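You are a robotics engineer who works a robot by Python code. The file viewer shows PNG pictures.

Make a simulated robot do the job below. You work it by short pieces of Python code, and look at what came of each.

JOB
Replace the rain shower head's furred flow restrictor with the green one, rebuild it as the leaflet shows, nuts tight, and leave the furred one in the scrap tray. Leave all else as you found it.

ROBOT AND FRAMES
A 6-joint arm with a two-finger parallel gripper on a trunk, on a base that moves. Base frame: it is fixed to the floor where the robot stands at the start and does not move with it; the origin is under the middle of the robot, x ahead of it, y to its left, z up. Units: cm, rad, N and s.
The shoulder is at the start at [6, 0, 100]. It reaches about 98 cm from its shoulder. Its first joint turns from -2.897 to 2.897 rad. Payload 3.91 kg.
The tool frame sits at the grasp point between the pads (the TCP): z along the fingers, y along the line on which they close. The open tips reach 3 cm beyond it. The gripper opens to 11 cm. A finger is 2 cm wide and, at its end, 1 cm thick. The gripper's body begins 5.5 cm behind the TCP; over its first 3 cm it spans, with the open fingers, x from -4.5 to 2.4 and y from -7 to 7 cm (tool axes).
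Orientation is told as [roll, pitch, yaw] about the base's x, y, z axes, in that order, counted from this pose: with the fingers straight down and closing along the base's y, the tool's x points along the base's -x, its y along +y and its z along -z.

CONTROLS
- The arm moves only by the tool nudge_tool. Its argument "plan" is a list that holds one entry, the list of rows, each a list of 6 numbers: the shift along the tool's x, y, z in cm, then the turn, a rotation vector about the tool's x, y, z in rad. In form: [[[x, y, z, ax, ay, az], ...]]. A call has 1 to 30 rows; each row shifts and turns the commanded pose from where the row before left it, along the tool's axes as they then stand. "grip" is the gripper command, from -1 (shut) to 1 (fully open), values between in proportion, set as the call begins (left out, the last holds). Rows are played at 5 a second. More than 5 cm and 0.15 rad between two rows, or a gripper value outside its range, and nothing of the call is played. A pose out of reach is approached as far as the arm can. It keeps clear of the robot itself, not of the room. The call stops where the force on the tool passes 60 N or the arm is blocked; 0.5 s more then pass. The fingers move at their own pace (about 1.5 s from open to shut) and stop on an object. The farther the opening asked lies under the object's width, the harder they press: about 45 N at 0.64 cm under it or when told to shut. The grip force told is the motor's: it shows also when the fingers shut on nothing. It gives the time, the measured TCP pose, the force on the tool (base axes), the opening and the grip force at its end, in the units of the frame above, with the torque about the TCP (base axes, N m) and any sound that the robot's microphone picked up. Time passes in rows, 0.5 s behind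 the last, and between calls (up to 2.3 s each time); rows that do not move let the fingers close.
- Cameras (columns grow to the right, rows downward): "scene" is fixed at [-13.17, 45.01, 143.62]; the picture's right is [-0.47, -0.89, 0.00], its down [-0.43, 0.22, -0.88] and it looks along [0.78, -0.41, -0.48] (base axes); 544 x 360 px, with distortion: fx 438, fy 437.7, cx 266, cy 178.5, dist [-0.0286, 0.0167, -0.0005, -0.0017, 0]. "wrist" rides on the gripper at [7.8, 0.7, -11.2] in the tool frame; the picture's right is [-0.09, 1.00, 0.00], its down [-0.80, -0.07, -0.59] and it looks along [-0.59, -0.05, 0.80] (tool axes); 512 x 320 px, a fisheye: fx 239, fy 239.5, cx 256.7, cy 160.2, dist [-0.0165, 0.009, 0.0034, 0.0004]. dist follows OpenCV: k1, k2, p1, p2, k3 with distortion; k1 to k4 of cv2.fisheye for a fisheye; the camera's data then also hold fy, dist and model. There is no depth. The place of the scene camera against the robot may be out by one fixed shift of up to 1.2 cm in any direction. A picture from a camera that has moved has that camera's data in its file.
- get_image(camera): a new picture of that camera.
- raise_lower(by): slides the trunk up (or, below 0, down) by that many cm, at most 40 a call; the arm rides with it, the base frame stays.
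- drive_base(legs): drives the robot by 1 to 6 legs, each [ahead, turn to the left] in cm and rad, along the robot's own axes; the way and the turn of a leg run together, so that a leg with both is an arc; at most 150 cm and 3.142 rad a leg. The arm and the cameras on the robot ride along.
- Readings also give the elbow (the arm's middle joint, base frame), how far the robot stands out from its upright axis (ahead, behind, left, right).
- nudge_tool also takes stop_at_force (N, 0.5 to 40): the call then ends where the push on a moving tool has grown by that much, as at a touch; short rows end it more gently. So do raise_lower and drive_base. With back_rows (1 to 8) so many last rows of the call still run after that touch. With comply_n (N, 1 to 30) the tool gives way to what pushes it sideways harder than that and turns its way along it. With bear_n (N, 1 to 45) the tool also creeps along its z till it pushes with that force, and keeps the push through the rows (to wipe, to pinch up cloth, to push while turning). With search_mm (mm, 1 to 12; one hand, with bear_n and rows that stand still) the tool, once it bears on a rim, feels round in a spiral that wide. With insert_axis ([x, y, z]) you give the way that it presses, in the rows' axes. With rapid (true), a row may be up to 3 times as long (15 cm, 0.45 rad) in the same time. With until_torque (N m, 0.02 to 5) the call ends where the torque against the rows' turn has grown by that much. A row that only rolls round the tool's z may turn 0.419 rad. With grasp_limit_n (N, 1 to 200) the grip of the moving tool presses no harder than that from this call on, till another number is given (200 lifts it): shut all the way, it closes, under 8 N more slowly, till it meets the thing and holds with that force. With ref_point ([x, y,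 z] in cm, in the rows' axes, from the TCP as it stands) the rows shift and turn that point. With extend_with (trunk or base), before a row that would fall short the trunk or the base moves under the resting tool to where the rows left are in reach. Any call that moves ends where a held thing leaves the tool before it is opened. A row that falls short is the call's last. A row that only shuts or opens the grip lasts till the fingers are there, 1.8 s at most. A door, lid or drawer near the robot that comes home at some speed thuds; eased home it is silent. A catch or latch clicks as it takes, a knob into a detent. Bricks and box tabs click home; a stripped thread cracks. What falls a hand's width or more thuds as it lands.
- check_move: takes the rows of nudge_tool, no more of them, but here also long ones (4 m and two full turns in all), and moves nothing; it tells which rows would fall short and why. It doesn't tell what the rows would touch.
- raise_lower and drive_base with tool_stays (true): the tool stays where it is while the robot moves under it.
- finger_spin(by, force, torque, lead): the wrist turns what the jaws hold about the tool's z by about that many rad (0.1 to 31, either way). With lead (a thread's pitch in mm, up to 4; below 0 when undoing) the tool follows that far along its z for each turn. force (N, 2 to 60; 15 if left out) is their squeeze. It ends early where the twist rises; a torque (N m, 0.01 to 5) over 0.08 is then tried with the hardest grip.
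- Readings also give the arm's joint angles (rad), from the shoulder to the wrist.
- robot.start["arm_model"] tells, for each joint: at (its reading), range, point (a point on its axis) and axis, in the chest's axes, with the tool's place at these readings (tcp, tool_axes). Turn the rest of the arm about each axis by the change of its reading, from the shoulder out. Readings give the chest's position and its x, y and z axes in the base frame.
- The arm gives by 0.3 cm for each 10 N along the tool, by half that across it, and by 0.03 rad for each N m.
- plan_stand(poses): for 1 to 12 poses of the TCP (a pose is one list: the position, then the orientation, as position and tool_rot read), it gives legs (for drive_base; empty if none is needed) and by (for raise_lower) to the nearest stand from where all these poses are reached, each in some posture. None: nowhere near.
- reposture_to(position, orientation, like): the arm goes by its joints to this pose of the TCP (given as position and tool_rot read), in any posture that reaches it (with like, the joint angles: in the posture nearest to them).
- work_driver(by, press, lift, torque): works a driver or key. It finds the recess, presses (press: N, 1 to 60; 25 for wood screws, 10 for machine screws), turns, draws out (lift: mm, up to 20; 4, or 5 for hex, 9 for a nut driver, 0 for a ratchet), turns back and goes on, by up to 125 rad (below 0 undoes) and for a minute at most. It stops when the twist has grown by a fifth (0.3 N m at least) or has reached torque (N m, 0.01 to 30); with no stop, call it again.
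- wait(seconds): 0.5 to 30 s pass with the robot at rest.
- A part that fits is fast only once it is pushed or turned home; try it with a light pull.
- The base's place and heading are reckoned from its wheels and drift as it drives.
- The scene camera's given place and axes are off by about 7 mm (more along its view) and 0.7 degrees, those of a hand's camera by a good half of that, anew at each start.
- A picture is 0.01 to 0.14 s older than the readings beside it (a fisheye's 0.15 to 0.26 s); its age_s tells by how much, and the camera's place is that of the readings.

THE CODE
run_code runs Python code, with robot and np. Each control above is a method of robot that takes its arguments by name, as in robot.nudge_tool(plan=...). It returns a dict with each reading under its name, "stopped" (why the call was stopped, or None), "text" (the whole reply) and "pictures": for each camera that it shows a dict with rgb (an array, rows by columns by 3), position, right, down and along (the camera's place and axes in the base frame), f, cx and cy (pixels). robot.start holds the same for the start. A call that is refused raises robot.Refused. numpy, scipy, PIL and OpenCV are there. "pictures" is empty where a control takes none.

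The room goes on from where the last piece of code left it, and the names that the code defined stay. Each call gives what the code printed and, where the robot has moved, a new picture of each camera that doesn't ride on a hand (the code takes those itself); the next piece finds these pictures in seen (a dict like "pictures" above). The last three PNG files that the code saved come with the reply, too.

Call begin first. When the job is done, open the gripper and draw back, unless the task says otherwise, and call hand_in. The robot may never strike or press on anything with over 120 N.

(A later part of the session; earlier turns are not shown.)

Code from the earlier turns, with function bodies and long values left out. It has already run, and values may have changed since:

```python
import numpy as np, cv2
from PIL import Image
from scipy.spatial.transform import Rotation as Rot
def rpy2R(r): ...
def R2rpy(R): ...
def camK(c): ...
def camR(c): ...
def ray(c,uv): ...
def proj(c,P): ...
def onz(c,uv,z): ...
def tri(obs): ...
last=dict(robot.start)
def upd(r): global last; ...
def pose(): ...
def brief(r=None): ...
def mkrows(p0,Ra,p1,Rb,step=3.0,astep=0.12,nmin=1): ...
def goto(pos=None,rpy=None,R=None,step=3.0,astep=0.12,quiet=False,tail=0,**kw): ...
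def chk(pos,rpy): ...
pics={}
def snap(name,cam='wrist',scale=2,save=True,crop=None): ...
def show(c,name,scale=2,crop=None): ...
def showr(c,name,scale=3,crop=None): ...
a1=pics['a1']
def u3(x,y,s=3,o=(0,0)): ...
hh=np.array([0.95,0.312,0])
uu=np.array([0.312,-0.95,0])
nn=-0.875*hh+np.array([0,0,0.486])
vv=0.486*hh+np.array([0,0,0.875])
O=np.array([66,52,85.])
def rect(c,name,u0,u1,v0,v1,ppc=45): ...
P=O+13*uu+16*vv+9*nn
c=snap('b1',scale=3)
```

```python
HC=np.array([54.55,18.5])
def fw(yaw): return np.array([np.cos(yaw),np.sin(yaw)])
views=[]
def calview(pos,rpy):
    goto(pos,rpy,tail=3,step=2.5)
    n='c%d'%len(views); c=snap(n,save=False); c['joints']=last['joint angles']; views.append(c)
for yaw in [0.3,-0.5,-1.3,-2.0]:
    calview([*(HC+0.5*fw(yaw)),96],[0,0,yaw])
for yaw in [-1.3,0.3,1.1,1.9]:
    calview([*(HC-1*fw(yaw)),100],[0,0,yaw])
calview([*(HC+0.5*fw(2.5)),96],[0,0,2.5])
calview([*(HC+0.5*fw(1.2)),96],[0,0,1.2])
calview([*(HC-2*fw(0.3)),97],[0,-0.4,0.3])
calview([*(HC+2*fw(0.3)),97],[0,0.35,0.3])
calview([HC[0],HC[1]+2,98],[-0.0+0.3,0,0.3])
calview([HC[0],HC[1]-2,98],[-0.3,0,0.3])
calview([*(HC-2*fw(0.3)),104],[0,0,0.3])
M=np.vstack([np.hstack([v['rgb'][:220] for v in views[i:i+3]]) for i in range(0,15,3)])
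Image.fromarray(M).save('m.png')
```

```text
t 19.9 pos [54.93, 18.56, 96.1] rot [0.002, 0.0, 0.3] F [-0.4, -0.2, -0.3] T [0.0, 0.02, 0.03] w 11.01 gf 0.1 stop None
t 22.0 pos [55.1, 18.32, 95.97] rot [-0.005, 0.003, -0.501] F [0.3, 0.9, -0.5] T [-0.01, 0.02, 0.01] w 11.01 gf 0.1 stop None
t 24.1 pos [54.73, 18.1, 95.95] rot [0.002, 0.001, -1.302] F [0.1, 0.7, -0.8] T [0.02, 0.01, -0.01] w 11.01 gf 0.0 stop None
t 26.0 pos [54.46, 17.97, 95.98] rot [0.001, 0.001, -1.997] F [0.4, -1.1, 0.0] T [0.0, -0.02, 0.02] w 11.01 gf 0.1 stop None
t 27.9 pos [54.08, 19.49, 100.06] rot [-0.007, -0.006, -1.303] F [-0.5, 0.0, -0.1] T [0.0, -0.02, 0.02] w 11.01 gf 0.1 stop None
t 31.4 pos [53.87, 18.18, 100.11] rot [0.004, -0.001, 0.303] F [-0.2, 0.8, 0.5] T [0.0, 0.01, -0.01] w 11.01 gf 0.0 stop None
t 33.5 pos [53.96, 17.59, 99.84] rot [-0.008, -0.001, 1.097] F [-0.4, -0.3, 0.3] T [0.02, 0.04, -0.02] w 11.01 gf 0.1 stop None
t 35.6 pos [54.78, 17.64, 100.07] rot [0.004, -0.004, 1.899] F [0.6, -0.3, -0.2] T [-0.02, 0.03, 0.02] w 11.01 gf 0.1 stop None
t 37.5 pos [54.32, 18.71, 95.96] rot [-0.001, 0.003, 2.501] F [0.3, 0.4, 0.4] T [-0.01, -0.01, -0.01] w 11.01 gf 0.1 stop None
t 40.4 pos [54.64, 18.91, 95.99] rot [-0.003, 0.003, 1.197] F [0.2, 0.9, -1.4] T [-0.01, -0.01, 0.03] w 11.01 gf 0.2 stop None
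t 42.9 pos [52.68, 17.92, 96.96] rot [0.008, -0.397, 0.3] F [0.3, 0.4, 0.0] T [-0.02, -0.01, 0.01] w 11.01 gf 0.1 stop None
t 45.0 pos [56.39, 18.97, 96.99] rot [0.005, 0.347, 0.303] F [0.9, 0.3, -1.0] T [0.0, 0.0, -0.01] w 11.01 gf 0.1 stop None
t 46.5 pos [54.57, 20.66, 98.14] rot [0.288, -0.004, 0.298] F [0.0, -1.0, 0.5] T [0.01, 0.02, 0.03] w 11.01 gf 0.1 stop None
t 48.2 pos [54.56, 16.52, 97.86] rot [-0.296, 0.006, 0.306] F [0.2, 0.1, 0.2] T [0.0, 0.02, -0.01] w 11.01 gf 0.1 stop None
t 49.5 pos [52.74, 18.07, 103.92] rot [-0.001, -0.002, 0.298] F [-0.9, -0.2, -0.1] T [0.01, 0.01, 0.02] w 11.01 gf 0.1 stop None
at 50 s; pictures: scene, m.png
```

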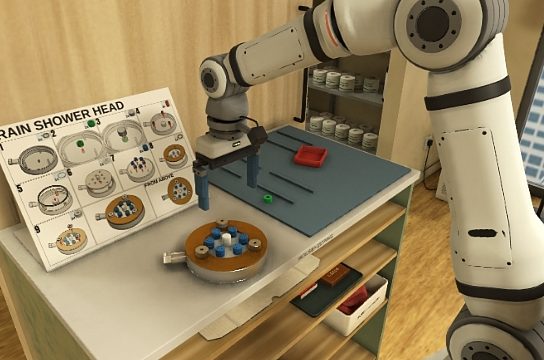

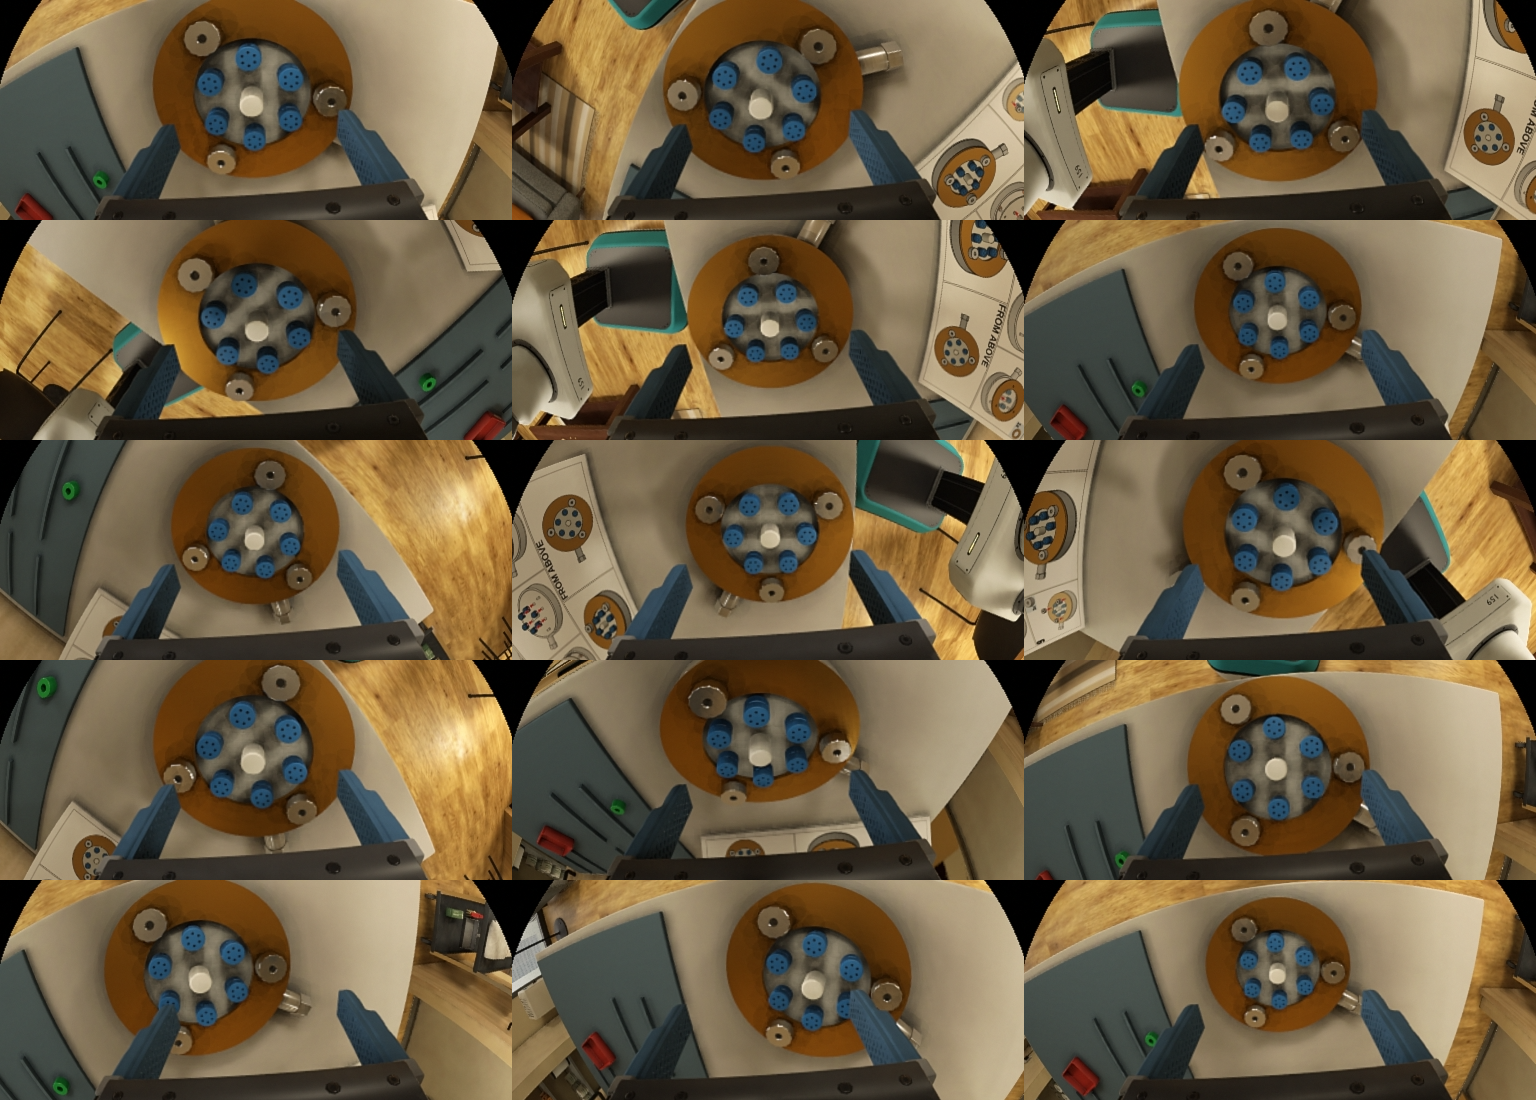

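```python
from scipy import ndimage as ndi, optimize as opt
b1=pics['b1']
def ortho(c,ctr,z,half,ppc=40,interp=cv2.INTER_CUBIC):
    # image: up = +x, left = +y
    hx,hy=(half,half) if np.isscalar(half) else half
    nx=int(round(hx*ppc));ny=int(round(hy*ppc))
    X,Y=np.meshgrid(ctr[0]-np.arange(-nx,nx+1)/ppc,ctr[1]-np.arange(-ny,ny+1)/ppc,indexing='ij')
    uv=proj(c,np.c_[X.ravel(),Y.ravel(),np.full(X.size,z)]).reshape(*X.shape,2).astype(np.float32)
    return cv2.remap(c['rgb'],uv[...,0],uv[...,1],interp)
nb=[(735,104),(861,165),(862,290),(754,351),(641,302),(622,182)]
na=[(775,241),(849,273),(850,350),(785,386),(715,354),(707,283)]
NZ=np.array([tri([(b1,u3(*x)),(a1,u3(*y))])[0] for x,y in zip(nb,na)]);print(NZ)
tb=[(600,46),(981,232),(654,422)];ta=[(696,206),(921,314),(721,428)]
NT=np.array([tri([(b1,u3(*x)),(a1,u3(*y))])[0] for x,y in zip(tb,ta)]);print(NT)
z0=NZ[:,2].mean()
M=np.vstack([np.hstack([ortho(v,HC,z0,9.5,16) for v in views[i:i+5]]) for i in range(0,15,5)])
Image.fromarray(M).save('m.png')
for v in views[:4]:
    p_,R_=v['tcp']; print(R_.T@(v['position']-p_), (R_.T@camR(v)).ravel().round(4).tolist())
```

```text
[[50.94 17.26 91.14]
 [52.11 20.79 89.46]
 [55.36 21.6  90.25]
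 [54.76 18.52 96.22]
 [55.73 15.88 92.71]
 [53.13 14.96 91.69]]
[[49.98 13.96 91.65]
 [53.15 24.51 89.47]
 [57.85 16.69 94.67]]
[  7.86   0.67 -11.18] [-0.0882, -0.7997, -0.5938, 0.9961, -0.0702, -0.0535, 0.001, -0.5962, 0.8028]
[  7.81   0.77 -11.12] [-0.0893, -0.8013, -0.5916, 0.996, -0.0712, -0.0539, 0.0012, -0.5941, 0.8044]
[  7.82   0.62 -11.13] [-0.0847, -0.8005, -0.5932, 0.9964, -0.0674, -0.0513, 0.0011, -0.5954, 0.8034]
[  7.81   0.72 -11.14] [-0.0892, -0.8012, -0.5917, 0.996, -0.0708, -0.0543, 0.0017, -0.5942, 0.8044]
at 50 s; pictures: m.png
```

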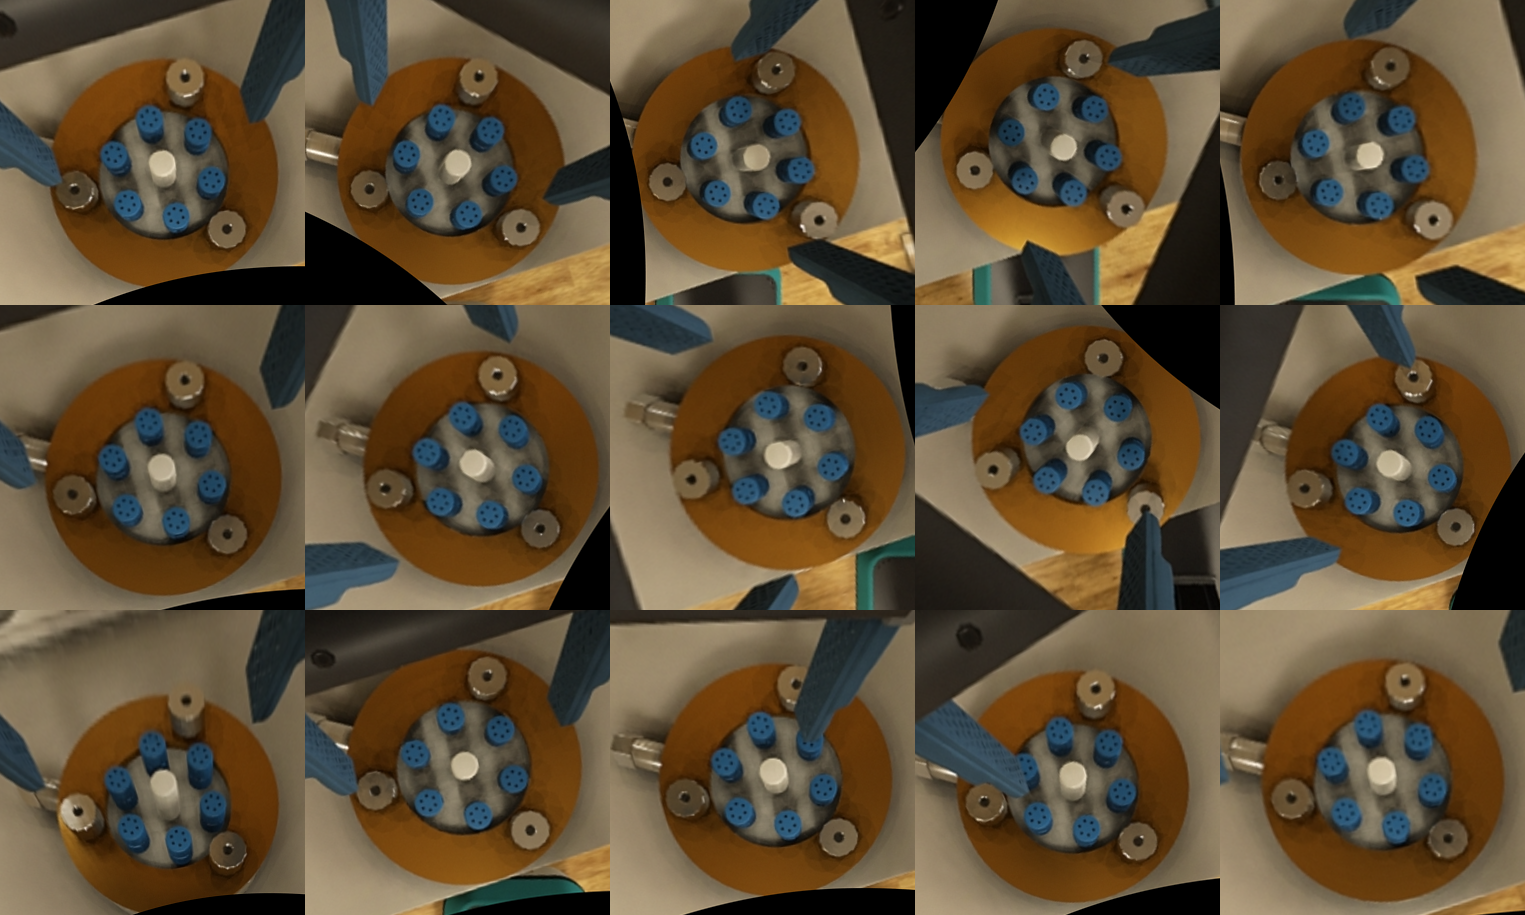

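```python
def o2w(ij,ctr,half,ppc):
    hx,hy=(half,half) if np.isscalar(half) else half
    return np.array([ctr[0]-(ij[0]-round(hx*ppc))/ppc,ctr[1]-(ij[1]-round(hy*ppc))/ppc])
def subpix(S,ij):
    i,j=ij; o=[]
    for a,b,c_ in ((S[i-1,j],S[i,j],S[i+1,j]),(S[i,j-1],S[i,j],S[i,j+1])):
        d=a-2*b+c_; o.append(0.5*(a-c_)/d if d<0 else 0)
    return np.array([i+o[0],j+o[1]])
ppc=40
def dotT(ang,rad):
    n=int(0.62*ppc);I,J=np.mgrid[-n:n+1,-n:n+1]/ppc
    T=np.zeros(I.shape)
    for k in range(6):
        a=ang+k*np.pi/3
        T-=np.exp(-((I+rad*np.cos(a))**2+(J+rad*np.sin(a))**2)/(2*0.09**2))
    m=(np.hypot(I,J)<=0.62)
    T=(T-T[m].mean())*m
    return (T/np.linalg.norm(T)).astype(np.float32)
Ts=[(a,r,dotT(a,r)) for a in np.arange(0,np.pi/3,np.pi/24) for r in (0.40,0.44,0.48)]
def find_nozzles(c,ctr,z,half=5.5):
    im=ortho(c,ctr,z,half,ppc).astype(np.float32)
    B=im[...,2]; blue=ndi.uniform_filter(((im[...,2]-im[...,0])>25).astype(float),int(0.9*ppc))>0.93
    S=np.array([cv2.filter2D(B,-1,T) for a,r,T in Ts]);Sm=S.max(0)*blue
    out=[]
    for k in range(6):
        ij=np.unravel_index(Sm.argmax(),Sm.shape)
        if Sm[ij]<=0 or min(ij)<1 or max(ij)>=Sm.shape[0]-1: break
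        t=S[:,ij[0],ij[1]].argmax()
        out.append((o2w(subpix(S[t],ij),ctr,half,ppc),Sm[ij],Ts[t][0],Ts[t][1]))
        I,J=np.ogrid[:Sm.shape[0],:Sm.shape[1]];Sm[np.hypot(I-ij[0],J-ij[1])<1.8*ppc]=0
    return out
obs=[]
for i,v in enumerate(views):
    o=find_nozzles(v,HC,89.7)
    s=''
    for xy,sc,a,r in o:
        d=xy-HC;k=int(round((np.arctan2(d[1],d[0])-0.28)/(np.pi/3)))%6
        obs.append((i,k,proj(v,[*xy,89.7]),sc));s+=' %d:(%.2f %.2f) %.0f r%.2f|'%(k,*d,sc,r)
    print(i,s)
```

```text
0  3:(-3.46 -1.45) 830 r0.48| 2:(-2.56 2.05) 748 r0.48| 4:(-0.88 -3.99) 647 r0.48| 1:(0.92 3.02) 630 r0.48| 0:(3.51 0.48) 586 r0.48| 5:(2.61 -3.02) 583 r0.48|
1  2:(-2.67 2.03) 730 r0.48| 3:(-3.56 -1.45) 704 r0.48| 1:(0.79 3.00) 680 r0.48| 4:(-0.99 -3.97) 573 r0.48| 0:(3.36 0.48) 564 r0.48| 5:(2.47 -3.00) 514 r0.48|
2  2:(-2.76 2.12) 774 r0.48| 1:(0.69 3.11) 763 r0.48| 3:(-3.64 -1.36) 658 r0.48| 0:(3.27 0.61) 571 r0.48| 5:(2.39 -2.88) 566 r0.48| 4:(-1.07 -3.86) 562 r0.48|
3  0:(3.41 0.57) 684 r0.48| 2:(-2.62 2.10) 614 r0.48| 3:(-3.50 -1.37) 574 r0.48| 5:(2.53 -2.91) 562 r0.48| 1:(0.85 3.08) 514 r0.48| 4:(-0.93 -3.88) 509 r0.48|
4  2:(-2.59 1.95) 623 r0.48| 1:(0.86 2.91) 586 r0.48| 3:(-3.50 -1.52) 555 r0.48| 4:(-0.94 -4.04) 455 r0.48| 0:(3.42 0.40) 452 r0.48| 5:(2.52 -3.07) 437 r0.48|
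5  3:(-3.42 -1.39) 581 r0.48| 2:(-2.53 2.09) 514 r0.48| 4:(-0.86 -3.90) 481 r0.48| 1:(0.93 3.05) 466 r0.48| 5:(2.60 -2.95) 425 r0.48| 0:(3.50 0.53) 418 r0.48|
6  3:(-3.41 -1.36) 607 r0.48| 4:(-0.86 -3.87) 590 r0.48| 2:(-2.51 2.11) 506 r0.48| 0:(3.50 0.55) 491 r0.48| 5:(2.59 -2.91) 471 r0.48| 1:(0.94 3.07) 439 r0.48|
7  4:(-0.92 -3.79) 603 r0.48| 5:(2.52 -2.81) 577 r0.48| 3:(-3.48 -1.30) 576 r0.48| 0:(3.41 0.65) 506 r0.48| 2:(-2.59 2.18) 459 r0.48| 1:(0.85 3.14) 445 r0.48|
8  0:(3.56 0.69) 710 r0.48| 3:(-3.40 -1.25) 623 r0.48| 1:(0.99 3.22) 600 r0.48| 5:(2.66 -2.81) 599 r0.48| 4:(-0.82 -3.78) 584 r0.48| 2:(-2.49 2.25) 571 r0.48|
9  3:(-3.47 -1.44) 774 r0.48| 4:(-0.91 -3.94) 710 r0.48| 2:(-2.59 2.03) 660 r0.48| 0:(3.43 0.50) 619 r0.48| 5:(2.54 -2.97) 617 r0.48| 1:(0.86 3.01) 525 r0.48|
10  3:(-3.25 -1.32) 649 r0.48| 2:(-2.36 2.20) 574 r0.48| 4:(-0.65 -3.87) 549 r0.48| 1:(1.15 3.18) 443 r0.48| 5:(2.86 -2.90) 411 r0.48| 0:(3.76 0.63) 344 r0.48|
11  2:(-2.62 2.03) 708 r0.48| 3:(-3.51 -1.47) 689 r0.48| 0:(3.44 0.47) 618 r0.48| 5:(2.54 -3.02) 595 r0.48| 1:(0.86 3.00) 594 r0.48| 4:(-0.93 -4.00) 588 r0.48|
12  3:(-3.45 -1.43) 768 r0.48| 2:(-2.55 2.07) 695 r0.48| 4:(-0.88 -3.96) 652 r0.48| 0:(3.51 0.50) 568 r0.48| 1:(0.93 3.03) 549 r0.48| 5:(1.75 -2.78) 303 r0.48|
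13  3:(-3.49 -1.31) 718 r0.48| 2:(-2.60 2.19) 662 r0.48| 4:(-0.91 -3.83) 576 r0.48| 0:(3.46 0.64) 513 r0.48| 5:(2.57 -2.86) 500 r0.48| 1:(0.88 3.15) 387 r0.48|
14  3:(-3.35 -1.41) 541 r0.48| 2:(-2.46 2.07) 498 r0.48| 4:(-0.78 -3.92) 462 r0.48| 1:(0.99 3.04) 440 r0.48| 5:(2.68 -2.95) 405 r0.48| 0:(3.56 0.53) 373 r0.48|
at 50 s; pictures: none, as the robot has not moved
```

```python
obs=[o for o in obs if not (o[0]==12 and o[1]==5)]
# nominal mount = mean over views
tn=np.mean([v['tcp'][1].T@(v['position']-v['tcp'][0]) for v in views],0)
Rn=Rot.from_matrix([v['tcp'][1].T@camR(v) for v in views]).mean().as_matrix()
print(tn,Rn)
print('std',np.std([v['tcp'][1].T@(v['position']-v['tcp'][0]) for v in views],0),np.std([Rot.from_matrix(Rn.T@v['tcp'][1].T@camR(v)).as_rotvec() for v in views],0)*1000)
def tool_from_cam(c):
    R=camR(c)@Rn.T; U,_,Vt=np.linalg.svd(R);R=U@Vt
    return c['position']-R@tn,R
def mkcam(c,p_,R_,x):
    d=dict(c);Rc=R_@Rn@Rot.from_rotvec(x[3:6]).as_matrix()
    d['position']=p_+R_@(tn+x[:3]);d['right'],d['down'],d['along']=Rc.T
    return d
def resid(x,src):
    cams=[mkcam(v,*(v['tcp'] if src==0 else tool_from_cam(v)),x) for v in views]
    return np.concatenate([proj(cams[i],[x[6]+x[9]*np.cos(x[10]+k*np.pi/3),x[7]+x[9]*np.sin(x[10]+k*np.pi/3),x[8]])-uv for i,k,uv,sc in obs])
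for src in (0,1):
    x0=np.r_[np.zeros(6),HC,89.7,3.6,0.28]
    s_=opt.least_squares(resid,x0,args=(src,))
    print(src,s_.x.round(4).tolist(),np.sqrt(np.mean(s_.fun**2)))
    ii=np.array([o[0] for o in obs]);rr=s_.fun.reshape(-1,2)
    print([rr[ii==i].mean(0).round(2).tolist() for i in range(15)])
    print('within',np.sqrt(np.mean([np.var(rr[ii==i],0) for i in range(15)])))
```

```text
[  7.82   0.72 -11.18] [[-0.09 -0.8  -0.59]
 [ 1.   -0.07 -0.05]
 [ 0.   -0.59  0.8 ]]
std [0.06 0.08 0.1 ] [1.77 1.56 1.36]
0 [-0.1925, 0.0539, -0.1742, 0.0078, -0.0003, -0.0011, 54.5251, 18.094, 89.9984, 3.5614, 0.2734] 0.5351717002585366
[[-0.63, 0.01], [0.78, 0.15], [-0.08, 1.04], [-1.08, 0.05], [0.71, -0.15], [-0.03, -0.89], [0.25, 0.59], [-0.74, -0.46], [0.36, -0.03], [-0.22, -0.12], [1.11, -0.39], [0.35, -0.25], [-0.28, 0.01], [-0.33, -0.12], [-0.21, 0.54]]
within 0.12328764871329494
1 [-0.6335, 0.1249, 0.2129, 0.0176, -0.0072, 0.004, 54.5228, 18.1212, 90.139, 3.4409, 0.2656] 0.5701376276061582
[[0.34, -0.21], [0.39, 0.21], [1.0, 0.66], [-0.87, -0.04], [0.02, -0.76], [0.06, 0.19], [0.11, 0.49], [-0.42, -0.01], [1.11, 0.22], [-0.61, 0.83], [-0.69, -0.84], [0.34, -0.61], [-0.45, -0.21], [-0.81, -0.1], [0.41, 0.12]]
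within 0.18369168842433148
at 50 s; pictures: none, as the robot has not moved
```

```python
ii=np.array([o[0] for o in obs]);kk=np.array([o[1] for o in obs]);UV=np.array([o[2] for o in obs])
def resid2(x):
    out=[x[:3]/0.3,x[3:6]/0.006]
    for i,v in enumerate(views):
        d=x[11+6*i:17+6*i];p_=v['tcp'][0]+d[:3];R_=Rot.from_rotvec(d[3:]).as_matrix()@v['tcp'][1]
        out+= [d[:3]/0.045,d[3:]/0.0012,(p_+R_@tn-v['position'])/0.055,Rot.from_matrix(R_@Rn@camR(v).T).as_rotvec()/0.0012]
        c=mkcam(v,p_,R_,x);k=kk[ii==i]
        P=np.c_[x[6]+x[9]*np.cos(x[10]+k*np.pi/3),x[7]+x[9]*np.sin(x[10]+k*np.pi/3),np.full(len(k),x[8])]
        out.append(((proj(c,P)-UV[ii==i])/0.1).ravel())
    return np.concatenate(out)
x0=np.r_[np.zeros(6),HC,89.9,3.6,0.27,np.zeros(90)]
s_=opt.least_squares(resid2,x0,x_scale='jac')
cov=np.linalg.inv(s_.jac.T@s_.jac)
print(s_.x[:11].round(4).tolist());print(np.sqrt(np.diag(cov))[:11].round(4).tolist());print(np.sqrt(np.mean(s_.fun**2)))
XB=s_.x.copy()
print(XB[11:].reshape(-1,6).std(0).round(4).tolist())
```

```text
[-0.165, 0.0228, 0.0822, 0.0011, 0.0002, 0.0031, 54.5193, 18.1062, 90.0531, 3.5157, 0.2698]
[0.0397, 0.0356, 0.0734, 0.001, 0.0022, 0.0027, 0.011, 0.0111, 0.0625, 0.0148, 0.0033]
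0.7069805753577303
[0.0511, 0.043, 0.0487, 0.001, 0.0009, 0.001]
at 50 s; pictures: none, as the robot has not moved
```

```python
XM=XB[:6].copy()
def fuse(c):
    p1,R1=c['tcp'];Rc=camR(c)@Rn.T;U,_,Vt=np.linalg.svd(Rc);R2=U@Vt
    R_=Rot.from_matrix([R1,R2]).mean().as_matrix()
    p2=c['position']-R_@tn
    return 0.55*p1+0.45*p2,R_
def cal(c):
    p_,R_=fuse(c);d=mkcam(c,p_,R_,XM);d['tcp']=(p_,R_);d['raw']=c;return d
CV=[]
for i,v in enumerate(views):
    d=XB[11+6*i:17+6*i];p_=v['tcp'][0]+d[:3];R_=Rot.from_rotvec(d[3:]).as_matrix()@v['tcp'][1]
    c=mkcam(v,p_,R_,XM);c['tcp']=(p_,R_);CV.append(c)
def snap(name,save=True,scale=3,crop=None):
    c=dict(robot.get_image(camera='wrist')['pictures']['wrist']); c['tcp']=pose(); c=cal(c); c['width']=last['width']; pics[name]=c
    if save: show(c,name,scale,crop)
    return c
def sample(c,P):
    uv=proj(c,P.reshape(-1,3))
    im=c['rgb'].astype(float)
    o=np.stack([ndi.map_coordinates(im[...,k],[uv[:,1],uv[:,0]],order=3,mode='nearest') for k in range(3)],-1)
    ok=(uv[:,0]>1)&(uv[:,0]<510)&(uv[:,1]>1)&(uv[:,1]<185)
    return o.reshape(*P.shape[:-1],3),ok.reshape(P.shape[:-1])
def circ_edges(c,cx,cy,z,r,w=0.35,n=48,far=None,feat=None,thr=3):
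    a=np.arange(n)*2*np.pi/n
    if far is not None:
        v=np.array([cx,cy])-c['position'][:2]
        P=np.c_[cx+r*np.cos(a),cy+r*np.sin(a)]-c['position'][:2]
        dd=(P[:,0]*np.cos(a)+P[:,1]*np.sin(a))/(c['position'][2]-z)
        a=a[dd*far>-0.0]
        if len(a)==0: return np.zeros((0,2))
    rs=r+np.arange(-w,w+1e-6,0.01)
    P=np.stack([cx+np.cos(a)[:,None]*rs,cy+np.sin(a)[:,None]*rs,np.full((len(a),len(rs)),z)],-1)
    I,ok=sample(c,P)
    if feat is None: G=np.linalg.norm(ndi.gaussian_filter1d(I,3,axis=1,order=1),axis=2)
    else: G=ndi.gaussian_filter1d(feat(I),3,axis=1,order=1)
    j=G.argmax(1);g=G.max(1)*10
    good=ok.all(1)&(j>2)&(j<len(rs)-3)&(g>thr)
    if good.sum()==0: return np.zeros((0,2))
    return np.atleast_2d(proj(c,P[np.arange(len(a)),j][good]))
def fit_circle(cams,x0,ws=(0.4,0.2),fix={},**kw):
    x=np.array(x0,float)
    for k,v in fix.items(): x[k]=v
    free=[k for k in range(4) if k not in fix]
    for w in ws:
        E=[(c,circ_edges(c,*x,w=w,**kw)) for c in cams]
        E=[(c['position'],np.atleast_2d(ray(c,e))) for c,e in E if len(e)>0]
        O_=np.vstack([np.tile(o,(len(d),1)) for o,d in E]);D=np.vstack([d for o,d in E])
        def f(y):
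            xx=x.copy();xx[free]=y
            P=O_+D*((xx[2]-O_[:,2])/D[:,2])[:,None]
            return np.hypot(P[:,0]-xx[0],P[:,1]-xx[1])-xx[3]
        s=opt.least_squares(f,x[free],loss='cauchy',f_scale=0.03);x[free]=s.x
    return x,len(D),np.median(abs(s.fun)).round(3)
np.set_printoptions(precision=3,suppress=True,linewidth=150)
HC=XB[6:8].copy()
orange=lambda I:(I[...,0]-I[...,2])/(I.sum(-1)+10)*300
print('ring outer',fit_circle(CV,[*HC,88.3,8.3],ws=(0.8,0.4,0.2),feat=lambda I:-orange(I),far=1))
print('ring inner',fit_circle(CV,[*HC,88.3,4.9],ws=(0.8,0.4,0.2),feat=orange,far=-1))
print('knob',fit_circle(CV,[*HC,90.7,0.85],ws=(0.4,0.2),feat=lambda I:-I.mean(-1),far=1))
NUT=[]
for k in range(3):
    a=0.2698-np.pi/6+k*2*np.pi/3
    xy=HC+6.4*fw(a)
    r=fit_circle(CV,[*xy,89.6,1.35],ws=(0.5,0.3,0.2),feat=orange,far=1);NUT.append(r[0])
    print('nut',r,np.hypot(*(r[0][:2]-HC)),np.arctan2(*(r[0][:2]-HC)[::-1]))
M=np.hstack([ortho(CV[i],HC,89.6,9.5,40) for i in (0,10)])
Image.fromarray(M).save('m.png')
```

```text
ring outer (array([54.526, 18.113, 88.761,  8.508]), 614, np.float64(0.02))
ring inner (array([54.596, 18.129, 88.739,  4.872]), 195, np.float64(0.041))
knob (array([54.517, 18.092, 90.62 ,  0.89 ]), 392, np.float64(0.01))
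nut (array([60.544, 16.547, 90.259,  1.332]), 302, np.float64(0.02)) 6.222747324414593 -0.2532529719836569
nut (array([52.866, 24.115, 90.271,  1.33 ]), 346, np.float64(0.02)) 6.232024045054811 1.839303597001876
nut (array([50.163, 13.66 , 90.253,  1.321]), 401, np.float64(0.02)) 6.22500761262487 -2.3460059260788415
at 50 s; pictures: m.png
```

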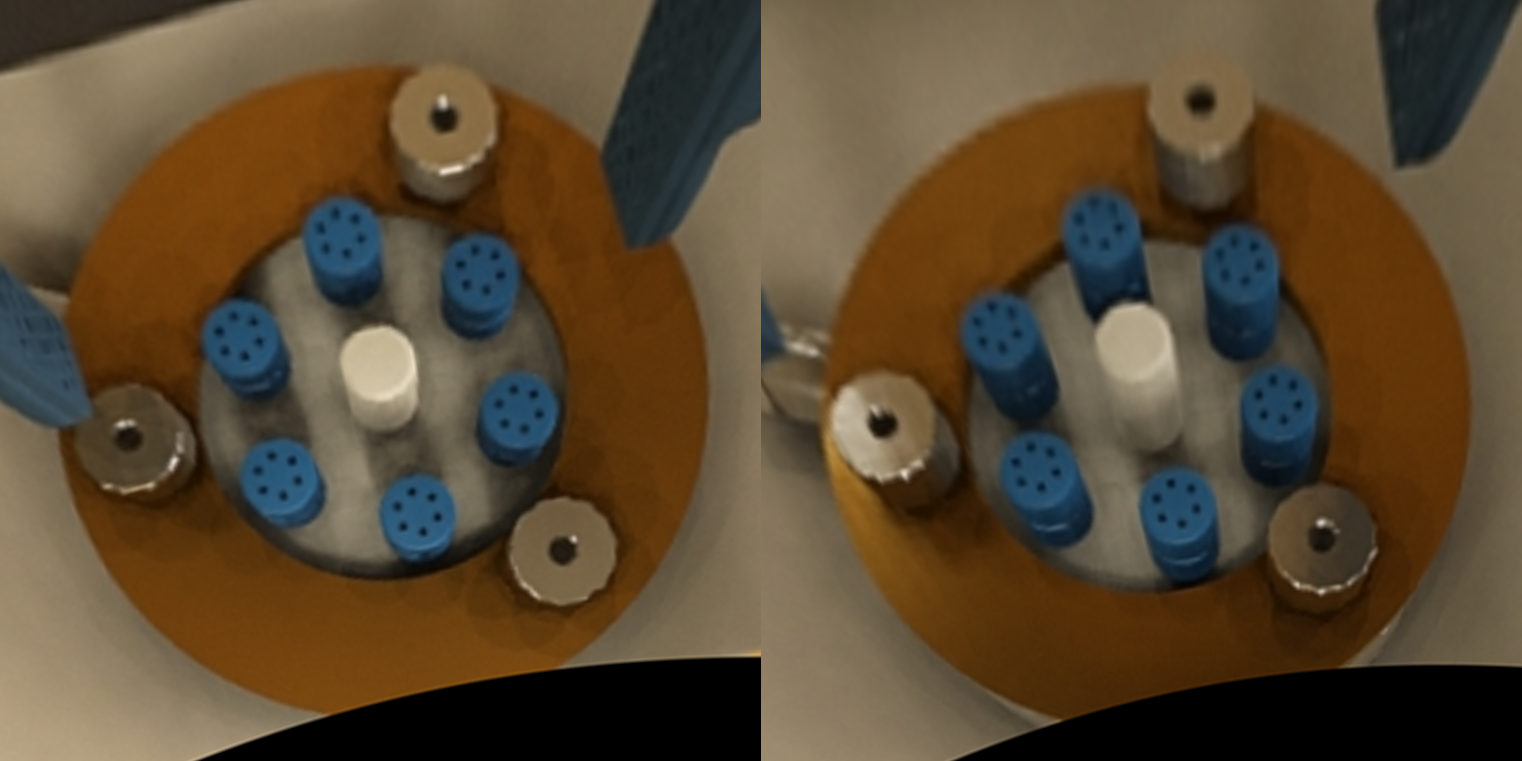

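```python
goto([*(HC-7*fw(0.3)),97],[0,-0.7,0.3],tail=3,step=2)
snap('s1',crop=(110,0,400,190),scale=5)
goto([60,5,104],[0,0,0.3],quiet=True)
goto([67,-6,100],[0,0,0.3],tail=3)
snap('m1')
goto([83,-8,101],[0,0,0.3],tail=3)
snap('m2')
```

```text
t 51.3 pos [48.14, 16.12, 97.5] rot [0.004, -0.654, 0.298] F [0.1, -1.0, -0.3] T [0.02, -0.02, 0.03] w 11.01 gf 0.0 stop None
t 54.9 pos [66.83, -6.21, 99.99] rot [-0.006, 0.01, 0.298] F [0.1, 0.6, -0.4] T [0.0, -0.01, 0.03] w 11.01 gf 0.0 stop None
t 56.5 pos [80.04, -7.47, 100.84] rot [0.002, -0.005, 0.298] F [-0.1, -0.2, 0.9] T [0.0, -0.04, 0.01] w 11.01 gf 0.0 stop None
at 57 s; pictures: scene, s1.png, m1.png, m2.png
```

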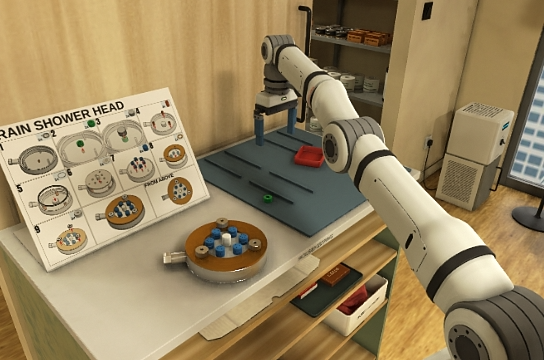

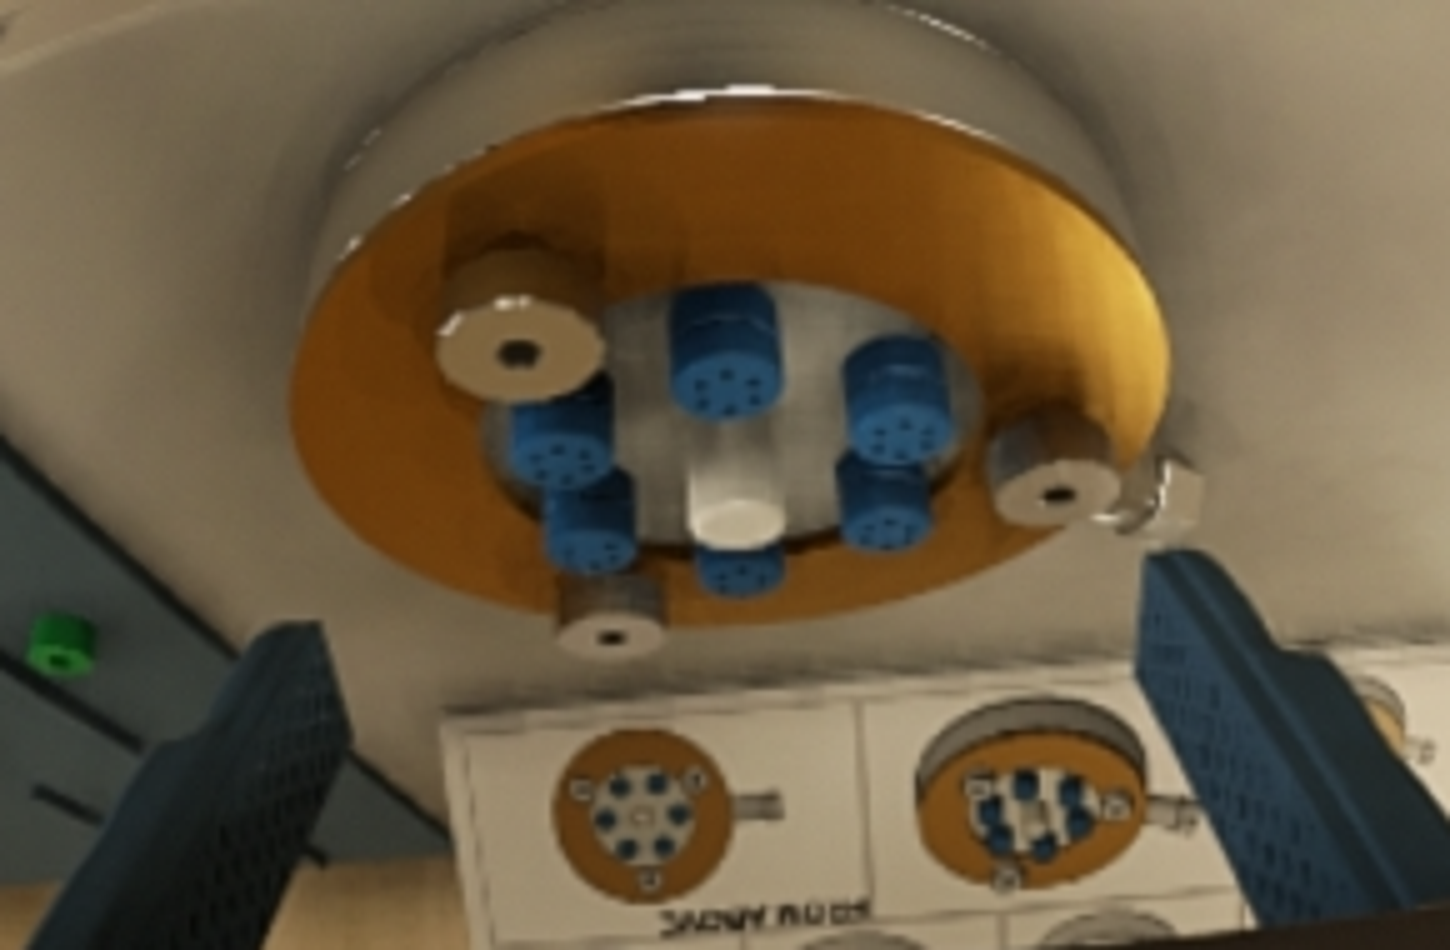

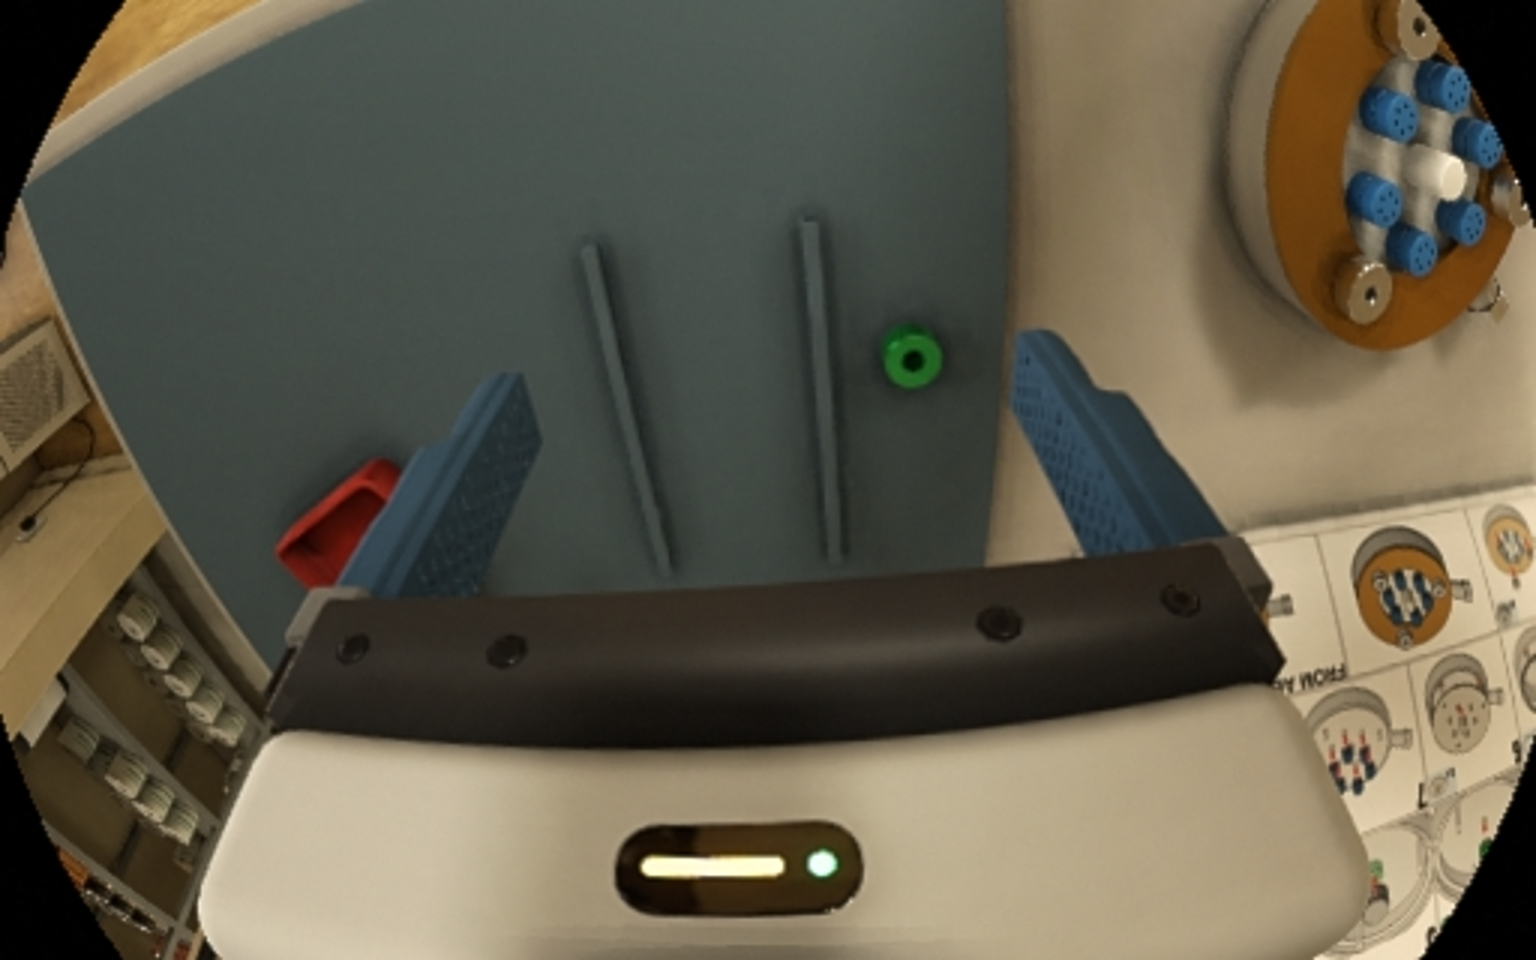

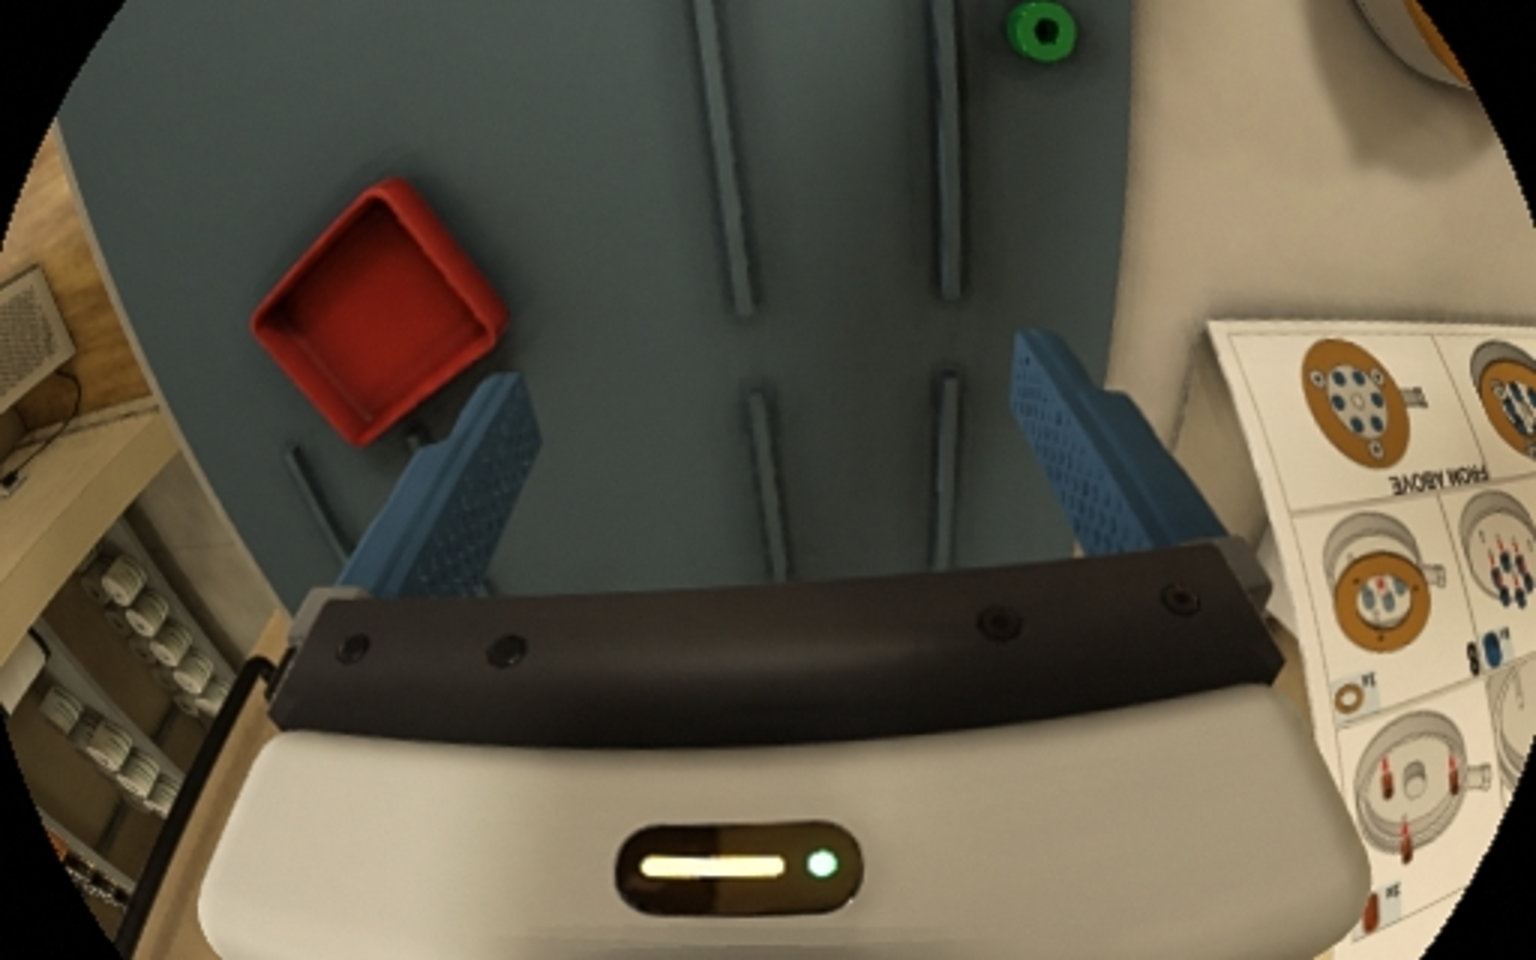

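```python
print(last['text'])
m1=pics['m1'];m2=pics['m2'];cb1=cal(b1);ca1=cal(a1)
print('green top',tri([(m1,u3(913,360)),(m2,u3(1046,31)),(cb1,u3(292,501))]))
print('rail1 near',tri([(m1,u3(810,221)),(cb1,u3(201,398)),(ca1,u3(364,410))]))
print('rail2 near',tri([(m1,u3(589,246)),(cb1,u3(113,421)),(ca1,u3(273,427))]))
print('rail1 far',tri([(m1,u3(835,560)),(m2,u3(952,296))]))
print('rail2 far',tri([(m1,u3(664,572)),(m2,u3(743,315)),(cb1,u3(242,642))]))
print('mat corner',tri([(cb1,u3(237,96)),(ca1,u3(412,194))]))
for n,uv in dict(t1=(390,183),t2=(254,324),t3=(359,444),t4=(500,332)).items(): print(n,onz(m2,u3(*uv),87.5))
for n,uv in dict(r3=(949,375),r4=(756,392)).items(): print(n,onz(m2,u3(*uv),86))
im=ortho(m2,(80,-12),85.8,(22,25),18);im2=ortho(m1,(66,-8),85.8,(22,25),18)
Image.fromarray(np.hstack([im,im2])).save('m.png')
```

```text
clock: 56.5
position: [80.04, -7.47, 100.84]
tool_rot: [0.002, -0.005, 0.298]
wrist_force: [-0.1, -0.2, 0.9]
torque: [0.0, -0.04, 0.01]
width: 11.01
finger_force: 0.0
joint angles: [0.103, 1.201, 0.0, 0.187, 0.003, 1.751, -0.4]
elbow: [44.53, -4.2, 110.85]
out of reach, approached as far as the arm can: row 5 (row 5: the arm is stretched; short by 0.5 cm and 0.0 rad)
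joints allow a turn about the tool's z of: [3.316, -2.618]
trunk travel left (down, up): [-42.5, 18.5]
robot x, y, heading: [0.1, 0.58, -0.001]
stands out: [84.8, 26.0, 26.3, 26.3]
chest position: [0.07, -0.09, 99.86]
chest axes: [[1.0, 0.0001, 0.0002], [-0.0001, 1.0, -0.0001], [-0.0002, 0.0001, 1.0]]
green top (array([70.005,  0.076, 86.822]), [array([0.6, 0.7]), array([-0.5, -0.2]), array([-0.1, -0.4])])
rail1 near (array([65.952, -4.849, 85.945]), [array([1.1, 2. ]), array([0.7, 0.3]), array([-1.2, -1.4])])
rail2 near (array([ 68.557, -12.649,  85.759]), [array([1.4, 2.7]), array([0.2, 0.2]), array([-1. , -1.6])])
rail1 far (array([80.848, -0.109, 86.327]), [array([0.6, 0.3]), array([-0.7, -0.3])])
rail2 far (array([83.411, -7.86 , 86.31 ]), [array([0.7, 0.6]), array([-1. , -0.7]), array([ 0.1, -0.1])])
mat corner (array([52.545, -0.68 , 86.117]), [array([ 0., -0.]), array([-0.,  0.])])
t1 [ 79.664 -21.771  87.5  ]
t2 [ 86.384 -29.234  87.5  ]
t3 [ 91.939 -24.144  87.5  ]
t4 [ 85.268 -16.997  87.5  ]
r3 [84.379  1.131 86.   ]
r4 [86.906 -6.538 86.   ]
at 57 s; pictures: m.png
```

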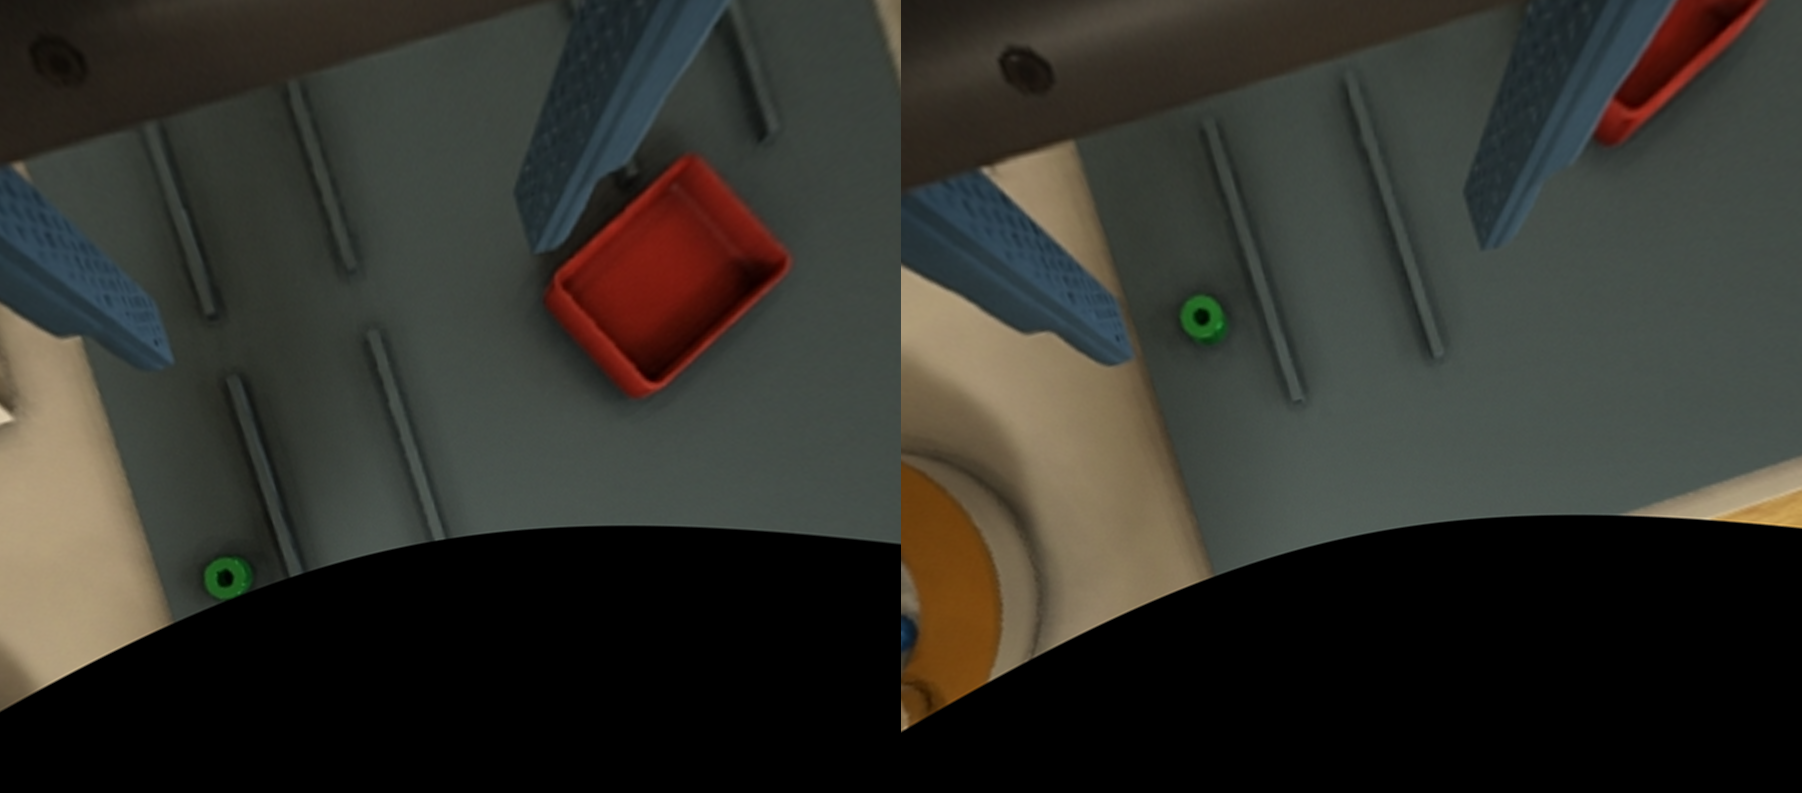

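```python
goto([62,-8,96],[0,0,0.3],tail=2)
for i in range(3):
    upd(robot.nudge_tool(plan=[[[0.]*6]*2]));brief()
def g_of(w): return float(np.clip(w/11*2-1,-1,1))
upd(robot.nudge_tool(plan=[[[0.]*6]*2],grip=g_of(3.4)));brief()
upd(robot.wait(seconds=0.6));brief()
c=snap('f1',crop=(180,80,340,200),scale=8)
upd(robot.nudge_tool(plan=[[[0.]*6]*2],grip=-1));brief()
upd(robot.wait(seconds=0.6));brief()
c=snap('f2',crop=(180,80,340,200),scale=8)
sc=robot.get_image(camera='scene')['pictures']['scene'];uv=proj(sc,pose()[0]);print(uv)
show(sc,'sc',10,(int(uv[0])-45,int(uv[1])-55,int(uv[0])+45,int(uv[1])+25))
```

```text
t 59.0 pos [61.63, -8.05, 96.08] rot [0.003, 0.004, 0.298] F [-0.4, 0.2, 0.5] T [0.02, 0.0, 0.03] w 11.01 gf 0.0 stop None
t 59.4 pos [61.66, -8.05, 96.08] rot [0.003, 0.004, 0.298] F [-0.2, -0.3, 0.3] T [-0.01, 0.01, 0.03] w 11.01 gf 0.1 stop None
t 59.9 pos [61.66, -8.05, 96.07] rot [0.003, 0.006, 0.298] F [-0.7, -0.8, 0.1] T [0.01, 0.02, 0.01] w 11.01 gf 0.1 stop None
t 60.4 pos [61.66, -8.05, 96.07] rot [0.003, 0.006, 0.298] F [-1.2, -0.5, -0.6] T [0.03, -0.01, -0.01] w 11.01 gf 0.0 stop None
t 62.0 pos [61.86, -8.06, 96.03] rot [0.003, 0.006, 0.298] F [-0.1, -1.1, 0.3] T [-0.02, 0.04, -0.01] w 3.41 gf 0.1 stop None
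t 62.6 pos [61.86, -8.06, 96.02] rot [0.003, 0.006, 0.298] F [0.3, 0.9, 0.0] T [0.01, 0.01, 0.01] w 3.41 gf 0.1 stop None
t 63.8 pos [61.88, -8.06, 96.0] rot [0.003, 0.006, 0.298] F [-0.7, 0.3, 0.5] T [-0.01, -0.03, 0.0] w 0.0 gf 33.0 stop None
t 64.4 pos [61.88, -8.06, 96.0] rot [0.003, 0.006, 0.298] F [-0.3, -0.3, 1.2] T [0.02, 0.01, 0.0] w 0.0 gf 32.2 stop None
[317.447 168.595]
at 64 s; pictures: scene, f1.png, f2.png, sc.png
```

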